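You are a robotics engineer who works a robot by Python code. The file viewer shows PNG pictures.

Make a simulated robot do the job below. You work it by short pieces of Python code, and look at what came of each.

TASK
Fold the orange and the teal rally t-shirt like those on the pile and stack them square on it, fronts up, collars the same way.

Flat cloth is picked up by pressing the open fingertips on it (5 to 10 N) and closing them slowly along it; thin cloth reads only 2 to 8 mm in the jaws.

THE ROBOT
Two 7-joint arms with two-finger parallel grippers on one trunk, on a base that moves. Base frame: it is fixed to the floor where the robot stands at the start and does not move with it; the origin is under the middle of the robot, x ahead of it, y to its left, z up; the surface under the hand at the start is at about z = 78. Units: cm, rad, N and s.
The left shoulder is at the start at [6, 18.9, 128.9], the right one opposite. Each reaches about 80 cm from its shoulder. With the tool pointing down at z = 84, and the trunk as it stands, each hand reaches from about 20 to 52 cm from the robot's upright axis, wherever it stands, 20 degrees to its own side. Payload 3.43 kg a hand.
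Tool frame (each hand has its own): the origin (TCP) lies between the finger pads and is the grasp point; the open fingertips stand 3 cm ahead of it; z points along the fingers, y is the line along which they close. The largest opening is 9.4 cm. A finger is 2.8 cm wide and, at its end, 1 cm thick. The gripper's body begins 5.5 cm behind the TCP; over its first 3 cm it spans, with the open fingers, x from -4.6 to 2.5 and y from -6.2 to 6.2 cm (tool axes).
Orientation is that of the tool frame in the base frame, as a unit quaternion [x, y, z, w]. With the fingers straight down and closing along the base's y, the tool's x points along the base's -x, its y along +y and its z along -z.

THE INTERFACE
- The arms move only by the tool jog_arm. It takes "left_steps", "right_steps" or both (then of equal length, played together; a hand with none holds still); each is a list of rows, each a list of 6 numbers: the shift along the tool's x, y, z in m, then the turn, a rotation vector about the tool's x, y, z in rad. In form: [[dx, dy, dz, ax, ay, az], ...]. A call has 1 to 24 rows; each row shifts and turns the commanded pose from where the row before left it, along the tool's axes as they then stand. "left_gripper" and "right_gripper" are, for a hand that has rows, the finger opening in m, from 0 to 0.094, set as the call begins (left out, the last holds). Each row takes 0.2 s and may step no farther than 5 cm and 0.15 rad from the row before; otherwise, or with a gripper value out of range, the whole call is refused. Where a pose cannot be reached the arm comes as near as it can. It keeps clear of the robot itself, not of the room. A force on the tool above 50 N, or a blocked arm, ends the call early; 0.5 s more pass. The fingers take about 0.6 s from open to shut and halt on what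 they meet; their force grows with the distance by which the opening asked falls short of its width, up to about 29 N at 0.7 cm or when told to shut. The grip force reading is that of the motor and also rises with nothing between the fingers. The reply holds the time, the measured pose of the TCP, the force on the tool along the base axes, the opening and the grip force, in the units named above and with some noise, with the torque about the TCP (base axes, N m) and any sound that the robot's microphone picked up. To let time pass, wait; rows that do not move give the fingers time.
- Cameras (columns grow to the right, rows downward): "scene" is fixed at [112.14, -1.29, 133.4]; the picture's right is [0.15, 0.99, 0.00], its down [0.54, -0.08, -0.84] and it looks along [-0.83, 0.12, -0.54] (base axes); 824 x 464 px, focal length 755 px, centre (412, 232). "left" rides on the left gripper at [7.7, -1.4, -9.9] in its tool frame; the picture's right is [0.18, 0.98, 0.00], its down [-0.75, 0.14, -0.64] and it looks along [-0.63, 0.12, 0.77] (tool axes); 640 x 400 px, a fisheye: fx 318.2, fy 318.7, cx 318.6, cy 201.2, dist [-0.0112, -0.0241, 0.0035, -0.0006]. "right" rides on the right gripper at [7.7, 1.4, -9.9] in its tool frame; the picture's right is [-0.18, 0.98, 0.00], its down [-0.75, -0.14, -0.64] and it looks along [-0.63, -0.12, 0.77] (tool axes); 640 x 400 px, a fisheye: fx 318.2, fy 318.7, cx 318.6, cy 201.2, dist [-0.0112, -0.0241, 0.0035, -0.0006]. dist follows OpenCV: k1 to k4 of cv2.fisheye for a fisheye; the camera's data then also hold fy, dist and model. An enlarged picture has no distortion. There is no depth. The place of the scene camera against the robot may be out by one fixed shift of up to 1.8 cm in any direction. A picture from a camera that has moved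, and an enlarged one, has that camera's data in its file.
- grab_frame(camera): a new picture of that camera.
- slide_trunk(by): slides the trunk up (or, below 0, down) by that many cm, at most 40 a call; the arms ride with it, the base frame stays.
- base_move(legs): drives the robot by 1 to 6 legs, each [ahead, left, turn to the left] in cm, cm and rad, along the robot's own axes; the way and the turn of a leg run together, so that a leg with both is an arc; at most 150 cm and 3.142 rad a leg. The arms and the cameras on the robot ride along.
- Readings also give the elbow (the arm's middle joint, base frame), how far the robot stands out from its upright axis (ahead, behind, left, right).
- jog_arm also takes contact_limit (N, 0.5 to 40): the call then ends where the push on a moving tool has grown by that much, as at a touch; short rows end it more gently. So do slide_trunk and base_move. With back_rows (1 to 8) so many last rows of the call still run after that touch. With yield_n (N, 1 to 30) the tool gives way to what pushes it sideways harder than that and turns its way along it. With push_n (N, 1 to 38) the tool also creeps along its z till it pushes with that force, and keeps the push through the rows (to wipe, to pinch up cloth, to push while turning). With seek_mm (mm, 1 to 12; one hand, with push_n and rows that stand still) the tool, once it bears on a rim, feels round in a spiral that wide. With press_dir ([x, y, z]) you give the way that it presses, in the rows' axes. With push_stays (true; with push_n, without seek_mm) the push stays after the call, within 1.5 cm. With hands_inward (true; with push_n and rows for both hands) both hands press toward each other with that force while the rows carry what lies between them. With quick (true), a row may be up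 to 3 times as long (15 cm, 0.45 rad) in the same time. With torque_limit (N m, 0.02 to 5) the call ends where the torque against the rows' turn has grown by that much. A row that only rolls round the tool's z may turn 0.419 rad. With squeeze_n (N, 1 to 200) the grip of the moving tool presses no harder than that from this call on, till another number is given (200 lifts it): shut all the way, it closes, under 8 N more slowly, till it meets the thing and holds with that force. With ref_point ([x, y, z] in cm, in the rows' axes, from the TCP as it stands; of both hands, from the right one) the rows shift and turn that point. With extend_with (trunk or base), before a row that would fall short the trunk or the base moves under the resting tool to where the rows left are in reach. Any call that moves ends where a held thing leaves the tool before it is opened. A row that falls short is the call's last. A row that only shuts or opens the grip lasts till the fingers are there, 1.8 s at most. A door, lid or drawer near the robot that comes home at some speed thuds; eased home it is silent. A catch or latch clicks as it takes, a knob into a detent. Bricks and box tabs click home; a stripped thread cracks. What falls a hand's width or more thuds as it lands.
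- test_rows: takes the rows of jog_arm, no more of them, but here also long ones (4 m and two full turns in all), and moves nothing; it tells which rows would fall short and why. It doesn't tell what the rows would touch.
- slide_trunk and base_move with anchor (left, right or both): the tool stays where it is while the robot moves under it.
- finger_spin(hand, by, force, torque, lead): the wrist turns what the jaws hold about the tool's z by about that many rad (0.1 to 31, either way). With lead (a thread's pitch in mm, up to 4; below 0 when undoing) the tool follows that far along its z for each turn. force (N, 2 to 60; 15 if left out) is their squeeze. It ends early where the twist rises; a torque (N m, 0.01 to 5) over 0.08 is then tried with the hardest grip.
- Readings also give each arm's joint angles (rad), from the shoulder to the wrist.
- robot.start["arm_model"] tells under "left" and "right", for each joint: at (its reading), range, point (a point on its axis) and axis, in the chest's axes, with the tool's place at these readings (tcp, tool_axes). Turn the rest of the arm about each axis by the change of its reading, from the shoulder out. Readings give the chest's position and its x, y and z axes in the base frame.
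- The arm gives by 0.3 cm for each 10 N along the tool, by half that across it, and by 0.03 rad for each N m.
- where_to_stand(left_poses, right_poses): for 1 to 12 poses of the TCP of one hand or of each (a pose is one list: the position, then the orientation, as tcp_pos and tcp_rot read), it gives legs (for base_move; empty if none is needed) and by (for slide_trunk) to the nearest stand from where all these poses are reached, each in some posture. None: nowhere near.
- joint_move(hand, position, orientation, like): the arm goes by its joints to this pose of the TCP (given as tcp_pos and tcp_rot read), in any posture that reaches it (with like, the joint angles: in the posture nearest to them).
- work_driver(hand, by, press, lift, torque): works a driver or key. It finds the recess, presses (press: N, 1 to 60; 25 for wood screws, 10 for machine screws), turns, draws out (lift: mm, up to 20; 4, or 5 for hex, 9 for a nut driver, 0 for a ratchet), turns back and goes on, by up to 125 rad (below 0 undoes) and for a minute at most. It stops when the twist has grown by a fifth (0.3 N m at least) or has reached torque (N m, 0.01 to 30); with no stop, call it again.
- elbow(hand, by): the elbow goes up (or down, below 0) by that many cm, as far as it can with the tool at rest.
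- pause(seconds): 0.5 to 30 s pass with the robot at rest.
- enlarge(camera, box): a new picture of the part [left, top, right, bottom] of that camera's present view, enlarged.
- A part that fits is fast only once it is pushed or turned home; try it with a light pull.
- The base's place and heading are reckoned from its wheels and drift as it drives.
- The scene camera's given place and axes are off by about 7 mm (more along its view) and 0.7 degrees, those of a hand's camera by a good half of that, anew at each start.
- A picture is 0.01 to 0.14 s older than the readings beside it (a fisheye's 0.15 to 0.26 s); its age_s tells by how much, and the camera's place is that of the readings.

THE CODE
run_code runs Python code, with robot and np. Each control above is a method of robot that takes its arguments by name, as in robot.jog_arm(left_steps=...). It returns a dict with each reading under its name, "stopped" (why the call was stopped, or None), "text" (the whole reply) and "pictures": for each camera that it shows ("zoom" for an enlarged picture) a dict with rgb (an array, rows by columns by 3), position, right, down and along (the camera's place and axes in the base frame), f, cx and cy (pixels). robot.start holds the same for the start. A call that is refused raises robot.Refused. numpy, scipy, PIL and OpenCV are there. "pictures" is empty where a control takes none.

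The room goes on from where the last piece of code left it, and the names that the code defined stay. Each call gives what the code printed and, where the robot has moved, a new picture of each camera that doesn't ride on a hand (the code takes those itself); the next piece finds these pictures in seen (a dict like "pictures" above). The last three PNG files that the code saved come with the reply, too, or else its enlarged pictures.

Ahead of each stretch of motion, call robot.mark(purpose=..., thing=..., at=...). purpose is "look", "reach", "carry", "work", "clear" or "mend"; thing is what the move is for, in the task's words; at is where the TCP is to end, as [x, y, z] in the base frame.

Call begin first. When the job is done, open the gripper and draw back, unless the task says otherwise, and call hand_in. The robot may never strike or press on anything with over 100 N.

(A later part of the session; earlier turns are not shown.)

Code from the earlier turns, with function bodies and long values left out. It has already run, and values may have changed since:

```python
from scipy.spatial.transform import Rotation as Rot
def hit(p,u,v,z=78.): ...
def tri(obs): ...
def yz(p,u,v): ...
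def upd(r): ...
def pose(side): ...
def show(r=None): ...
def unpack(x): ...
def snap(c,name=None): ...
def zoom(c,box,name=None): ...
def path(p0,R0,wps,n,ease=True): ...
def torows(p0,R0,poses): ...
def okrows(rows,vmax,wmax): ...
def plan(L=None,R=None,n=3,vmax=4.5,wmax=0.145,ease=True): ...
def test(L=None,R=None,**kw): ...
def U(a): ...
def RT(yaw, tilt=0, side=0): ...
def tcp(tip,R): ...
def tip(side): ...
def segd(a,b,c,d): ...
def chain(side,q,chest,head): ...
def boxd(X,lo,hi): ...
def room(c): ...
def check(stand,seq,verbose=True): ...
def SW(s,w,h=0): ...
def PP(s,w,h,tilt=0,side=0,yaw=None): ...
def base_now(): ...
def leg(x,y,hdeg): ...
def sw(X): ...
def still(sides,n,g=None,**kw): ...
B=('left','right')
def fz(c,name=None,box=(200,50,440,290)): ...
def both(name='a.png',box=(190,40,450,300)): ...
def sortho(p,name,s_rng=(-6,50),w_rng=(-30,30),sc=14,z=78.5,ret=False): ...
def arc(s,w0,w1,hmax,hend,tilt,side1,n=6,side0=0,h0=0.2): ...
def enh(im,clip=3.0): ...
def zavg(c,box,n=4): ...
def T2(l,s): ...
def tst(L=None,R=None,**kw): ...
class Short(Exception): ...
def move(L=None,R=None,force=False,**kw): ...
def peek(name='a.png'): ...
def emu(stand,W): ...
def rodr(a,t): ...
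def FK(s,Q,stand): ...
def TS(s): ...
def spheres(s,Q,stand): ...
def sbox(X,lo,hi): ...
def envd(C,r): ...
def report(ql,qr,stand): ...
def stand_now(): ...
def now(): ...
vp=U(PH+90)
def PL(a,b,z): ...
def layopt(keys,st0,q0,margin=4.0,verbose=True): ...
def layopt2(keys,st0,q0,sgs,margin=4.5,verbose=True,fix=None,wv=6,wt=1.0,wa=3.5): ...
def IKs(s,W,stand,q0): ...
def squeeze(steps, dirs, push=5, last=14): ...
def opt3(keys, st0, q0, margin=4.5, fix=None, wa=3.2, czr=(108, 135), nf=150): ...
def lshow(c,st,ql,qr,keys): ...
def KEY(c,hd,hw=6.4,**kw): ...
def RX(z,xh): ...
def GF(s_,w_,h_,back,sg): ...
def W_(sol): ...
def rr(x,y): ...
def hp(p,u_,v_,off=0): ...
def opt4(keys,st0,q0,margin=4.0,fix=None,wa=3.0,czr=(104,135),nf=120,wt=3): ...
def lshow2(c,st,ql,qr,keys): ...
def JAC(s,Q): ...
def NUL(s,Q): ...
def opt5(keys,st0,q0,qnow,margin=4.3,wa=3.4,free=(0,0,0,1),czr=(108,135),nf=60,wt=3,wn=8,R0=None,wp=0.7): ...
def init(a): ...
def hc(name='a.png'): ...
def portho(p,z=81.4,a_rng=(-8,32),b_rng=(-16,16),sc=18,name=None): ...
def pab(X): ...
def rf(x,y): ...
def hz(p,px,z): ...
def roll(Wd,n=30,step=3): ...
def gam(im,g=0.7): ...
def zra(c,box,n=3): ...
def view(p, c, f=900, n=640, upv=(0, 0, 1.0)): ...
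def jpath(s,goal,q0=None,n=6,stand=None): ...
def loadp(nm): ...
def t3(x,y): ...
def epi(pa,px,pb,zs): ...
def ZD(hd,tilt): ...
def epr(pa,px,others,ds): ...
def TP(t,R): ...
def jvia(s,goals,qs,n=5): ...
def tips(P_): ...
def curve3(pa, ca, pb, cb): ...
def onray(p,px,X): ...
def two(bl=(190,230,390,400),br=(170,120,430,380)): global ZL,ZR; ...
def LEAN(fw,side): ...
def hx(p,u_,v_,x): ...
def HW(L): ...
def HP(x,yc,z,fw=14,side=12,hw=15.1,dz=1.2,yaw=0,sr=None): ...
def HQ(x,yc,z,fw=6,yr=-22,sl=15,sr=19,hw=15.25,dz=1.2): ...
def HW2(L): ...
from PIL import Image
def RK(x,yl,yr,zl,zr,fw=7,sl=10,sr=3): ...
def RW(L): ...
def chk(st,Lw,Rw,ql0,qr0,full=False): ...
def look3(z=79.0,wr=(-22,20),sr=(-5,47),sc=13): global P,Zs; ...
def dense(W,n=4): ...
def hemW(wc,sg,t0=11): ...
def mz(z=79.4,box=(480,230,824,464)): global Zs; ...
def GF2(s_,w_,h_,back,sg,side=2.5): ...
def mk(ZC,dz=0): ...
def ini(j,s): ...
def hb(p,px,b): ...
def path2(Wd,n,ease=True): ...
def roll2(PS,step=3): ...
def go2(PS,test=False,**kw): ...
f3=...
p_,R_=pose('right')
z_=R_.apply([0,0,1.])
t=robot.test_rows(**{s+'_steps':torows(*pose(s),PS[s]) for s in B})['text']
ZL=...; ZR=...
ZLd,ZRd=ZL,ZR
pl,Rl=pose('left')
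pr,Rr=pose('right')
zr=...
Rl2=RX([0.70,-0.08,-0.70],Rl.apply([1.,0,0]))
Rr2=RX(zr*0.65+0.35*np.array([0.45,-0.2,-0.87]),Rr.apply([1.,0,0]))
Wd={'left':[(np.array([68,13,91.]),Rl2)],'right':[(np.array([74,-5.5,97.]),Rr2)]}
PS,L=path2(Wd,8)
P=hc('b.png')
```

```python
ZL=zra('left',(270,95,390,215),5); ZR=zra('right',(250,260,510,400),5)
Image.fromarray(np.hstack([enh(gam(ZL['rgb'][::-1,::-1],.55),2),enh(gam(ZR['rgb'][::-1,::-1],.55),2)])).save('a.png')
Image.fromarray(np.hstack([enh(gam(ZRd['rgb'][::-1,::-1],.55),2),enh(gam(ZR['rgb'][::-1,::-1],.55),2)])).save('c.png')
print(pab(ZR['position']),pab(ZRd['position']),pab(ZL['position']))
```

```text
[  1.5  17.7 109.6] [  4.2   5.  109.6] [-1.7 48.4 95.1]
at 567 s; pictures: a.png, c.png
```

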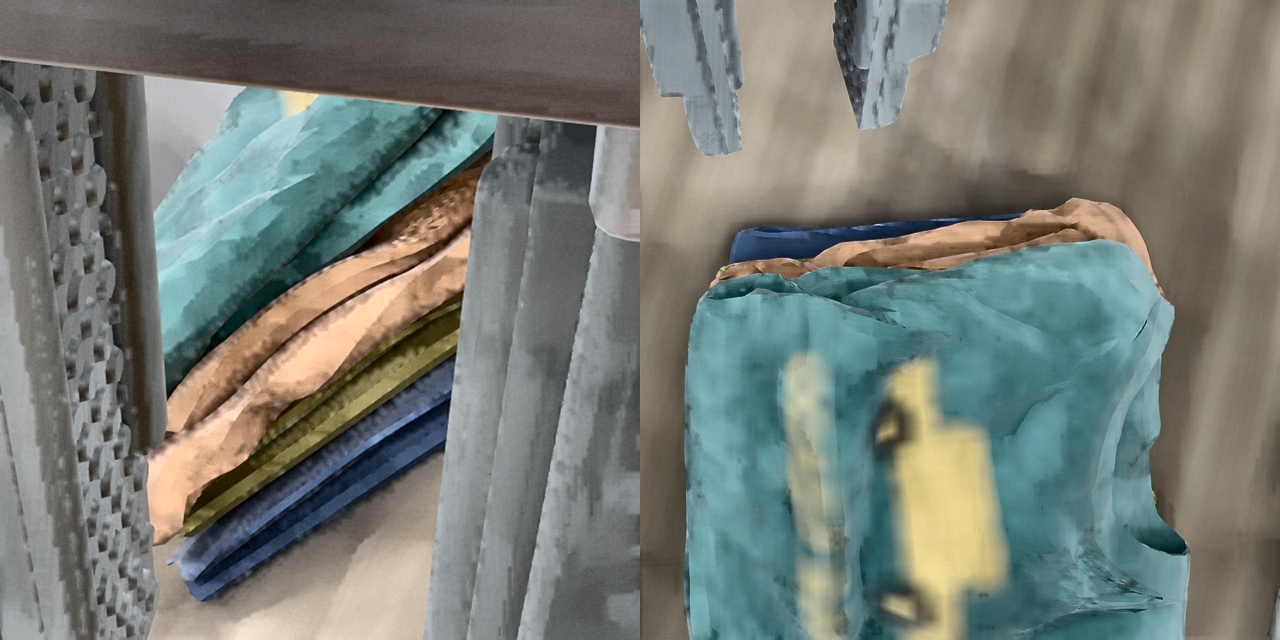

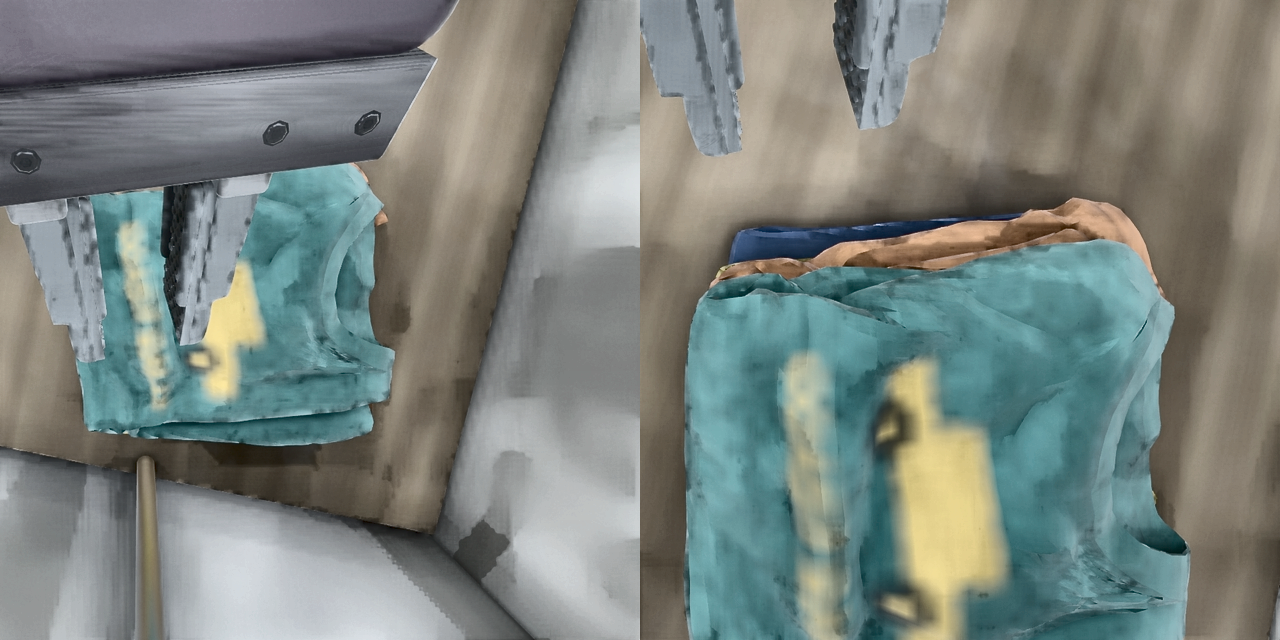

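```python
for nm,a,b in [('wheelR',(200,358),(260,604)),('roofR',(265,340),(364,587)),('roofL',(250,264),(345,430)),('textL',(130,222),(165,354)),('collarL',(381,198),(533,306)),('collarR',(394,350),(548,543)),('neck',(322,290),(452,480))]:
    X,e=tri([(ZRd,*rr(*a)),(ZR,*rr(*b))]); print(nm,pab(X),round(e[0],2))
for nm,px,z in [('blue nearL',(95,232),79),('yellow nearL',(80,270),81),('orange nearL',(72,285),83),('teal nearL',(55,305),86.5),('teal sideL mid',(270,270),85.5),('teal farL',(480,245),85.5),('orange farL',(440,198),82.5)]:
    print(nm,pab(hit(ZR,*rr(*px),z)))
for nm,px,z in [('teal nearR',(87,430),86),('teal hem sideR',(310,444),85),('teal hem farR',(372,425),84.5),('teal shoulderR',(388,398),85.5)]:
    print(nm,pab(hit(ZRd,*rr(*px),z)))
Image.fromarray(np.hstack([gam(portho(ZR,86.3)),gam(portho(ZRd,86.3))])).save('c.png')
```

```text
wheelR [ 6.9 -2.3 87.7] 0.09
roofR [10.5 -1.5 88.6] 0.18
roofL [10.7  2.8 87.2] 0.1
textL [ 3.9  6.4 87.3] 0.07
collarL [20.3  5.7 85.3] 0.06
collarR [20.8 -4.8 84.4] 0.06
neck [14.8  0.7 87.4] 0.11
blue nearL [ 1.4  8.5 79. ]
yellow nearL [ 0.6  7.4 81. ]
orange nearL [ 0.3  7.5 83. ]
teal nearL [-0.2  8.1 86.5]
teal sideL mid [ 8.5  8.3 85.5]
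teal farL [17.9  8.6 85.5]
orange farL [18.1  9.8 82.5]
teal nearR [-0.8 -6.6 86. ]
teal hem sideR [ 14.  -10.3  85. ]
teal hem farR [18.7 -9.8 84.5]
teal shoulderR [19.4 -7.6 85.5]
at 567 s; pictures: c.png
```

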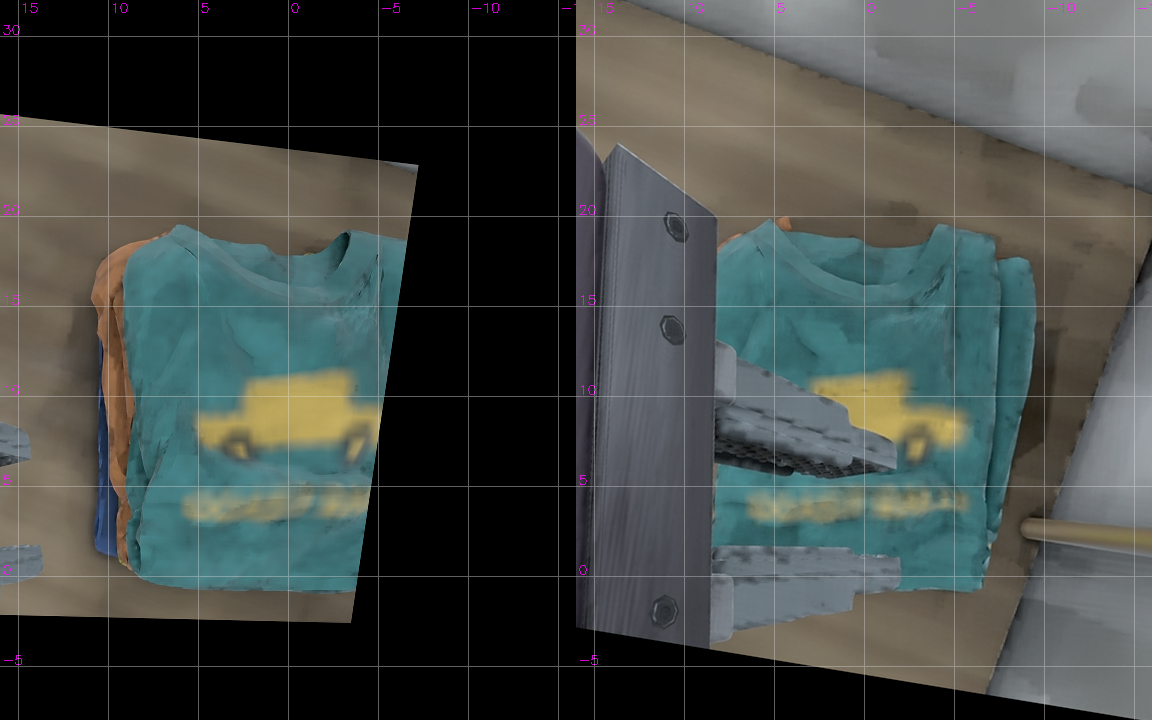

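```python
r=upd(robot.pause(seconds=3))
ZR3=zra('right',(250,260,510,400),5)
d=np.abs(ZR3['rgb'].astype(int)-ZR['rgb'].astype(int)).max(2); print('changed px',(d>30).mean())
p=snap('scene'); p0=robot.start['pictures']['scene']
Image.fromarray(np.vstack([p0['rgb'],p['rgb']])).save('a.png')
Image.fromarray(enh(gam(ZR3['rgb'][::-1,::-1],.6),2)).save('b.png'); show()
```

```text
changed px 0.0002197265625
left [68.08 13.01 90.95] z [ 0.71 -0.09 -0.7 ] y [0.7  0.17 0.69] F [-0.8, 0.2, 0.4] gap 2.83 g 0.0 elb [42.5, 30.2, 125.49] q [-0.88 -0.21  1.53  1.19 -1.52  0.56  0.85]
right [74.02 -5.47 97.  ] z [ 0.26 -0.53 -0.81] y [-0.9  -0.44 -0.  ] F [0.0, 0.3, 0.1] gap 2.76 g 0.1 elb [50.21, 4.21, 134.2] q [-0.13  0.31  0.4   1.82 -1.09  0.66 -1.04]
base [27.39, 22.61, -0.068] chest [27.8, 22.23, 108.87] t 569.7
at 570 s; pictures: scene, a.png, b.png
```

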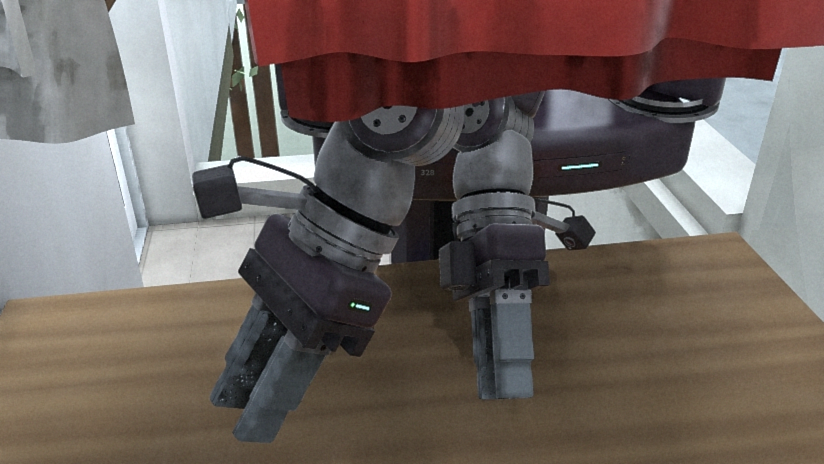

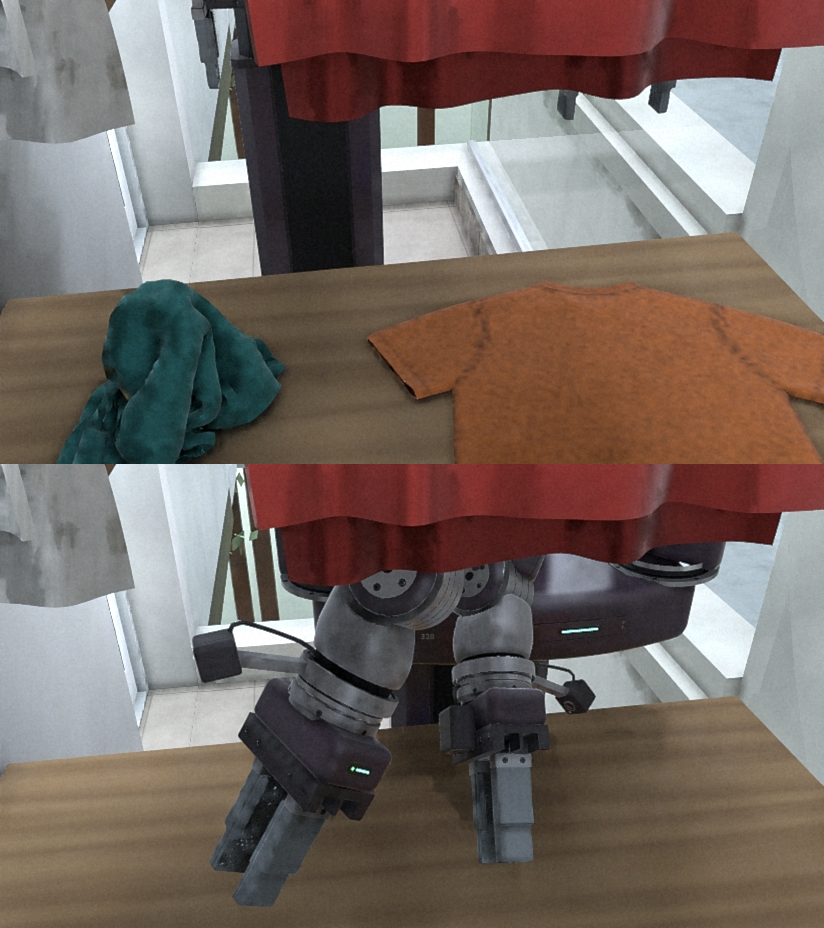

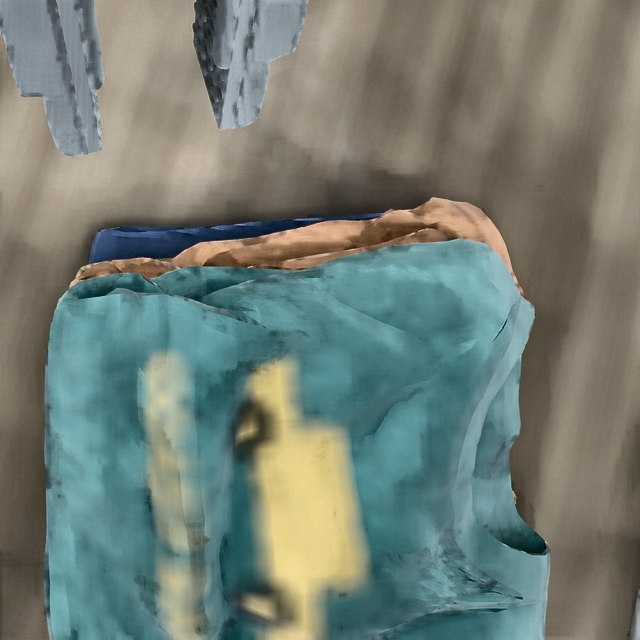

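Request:
hand_in()

```text
Handed in.
```

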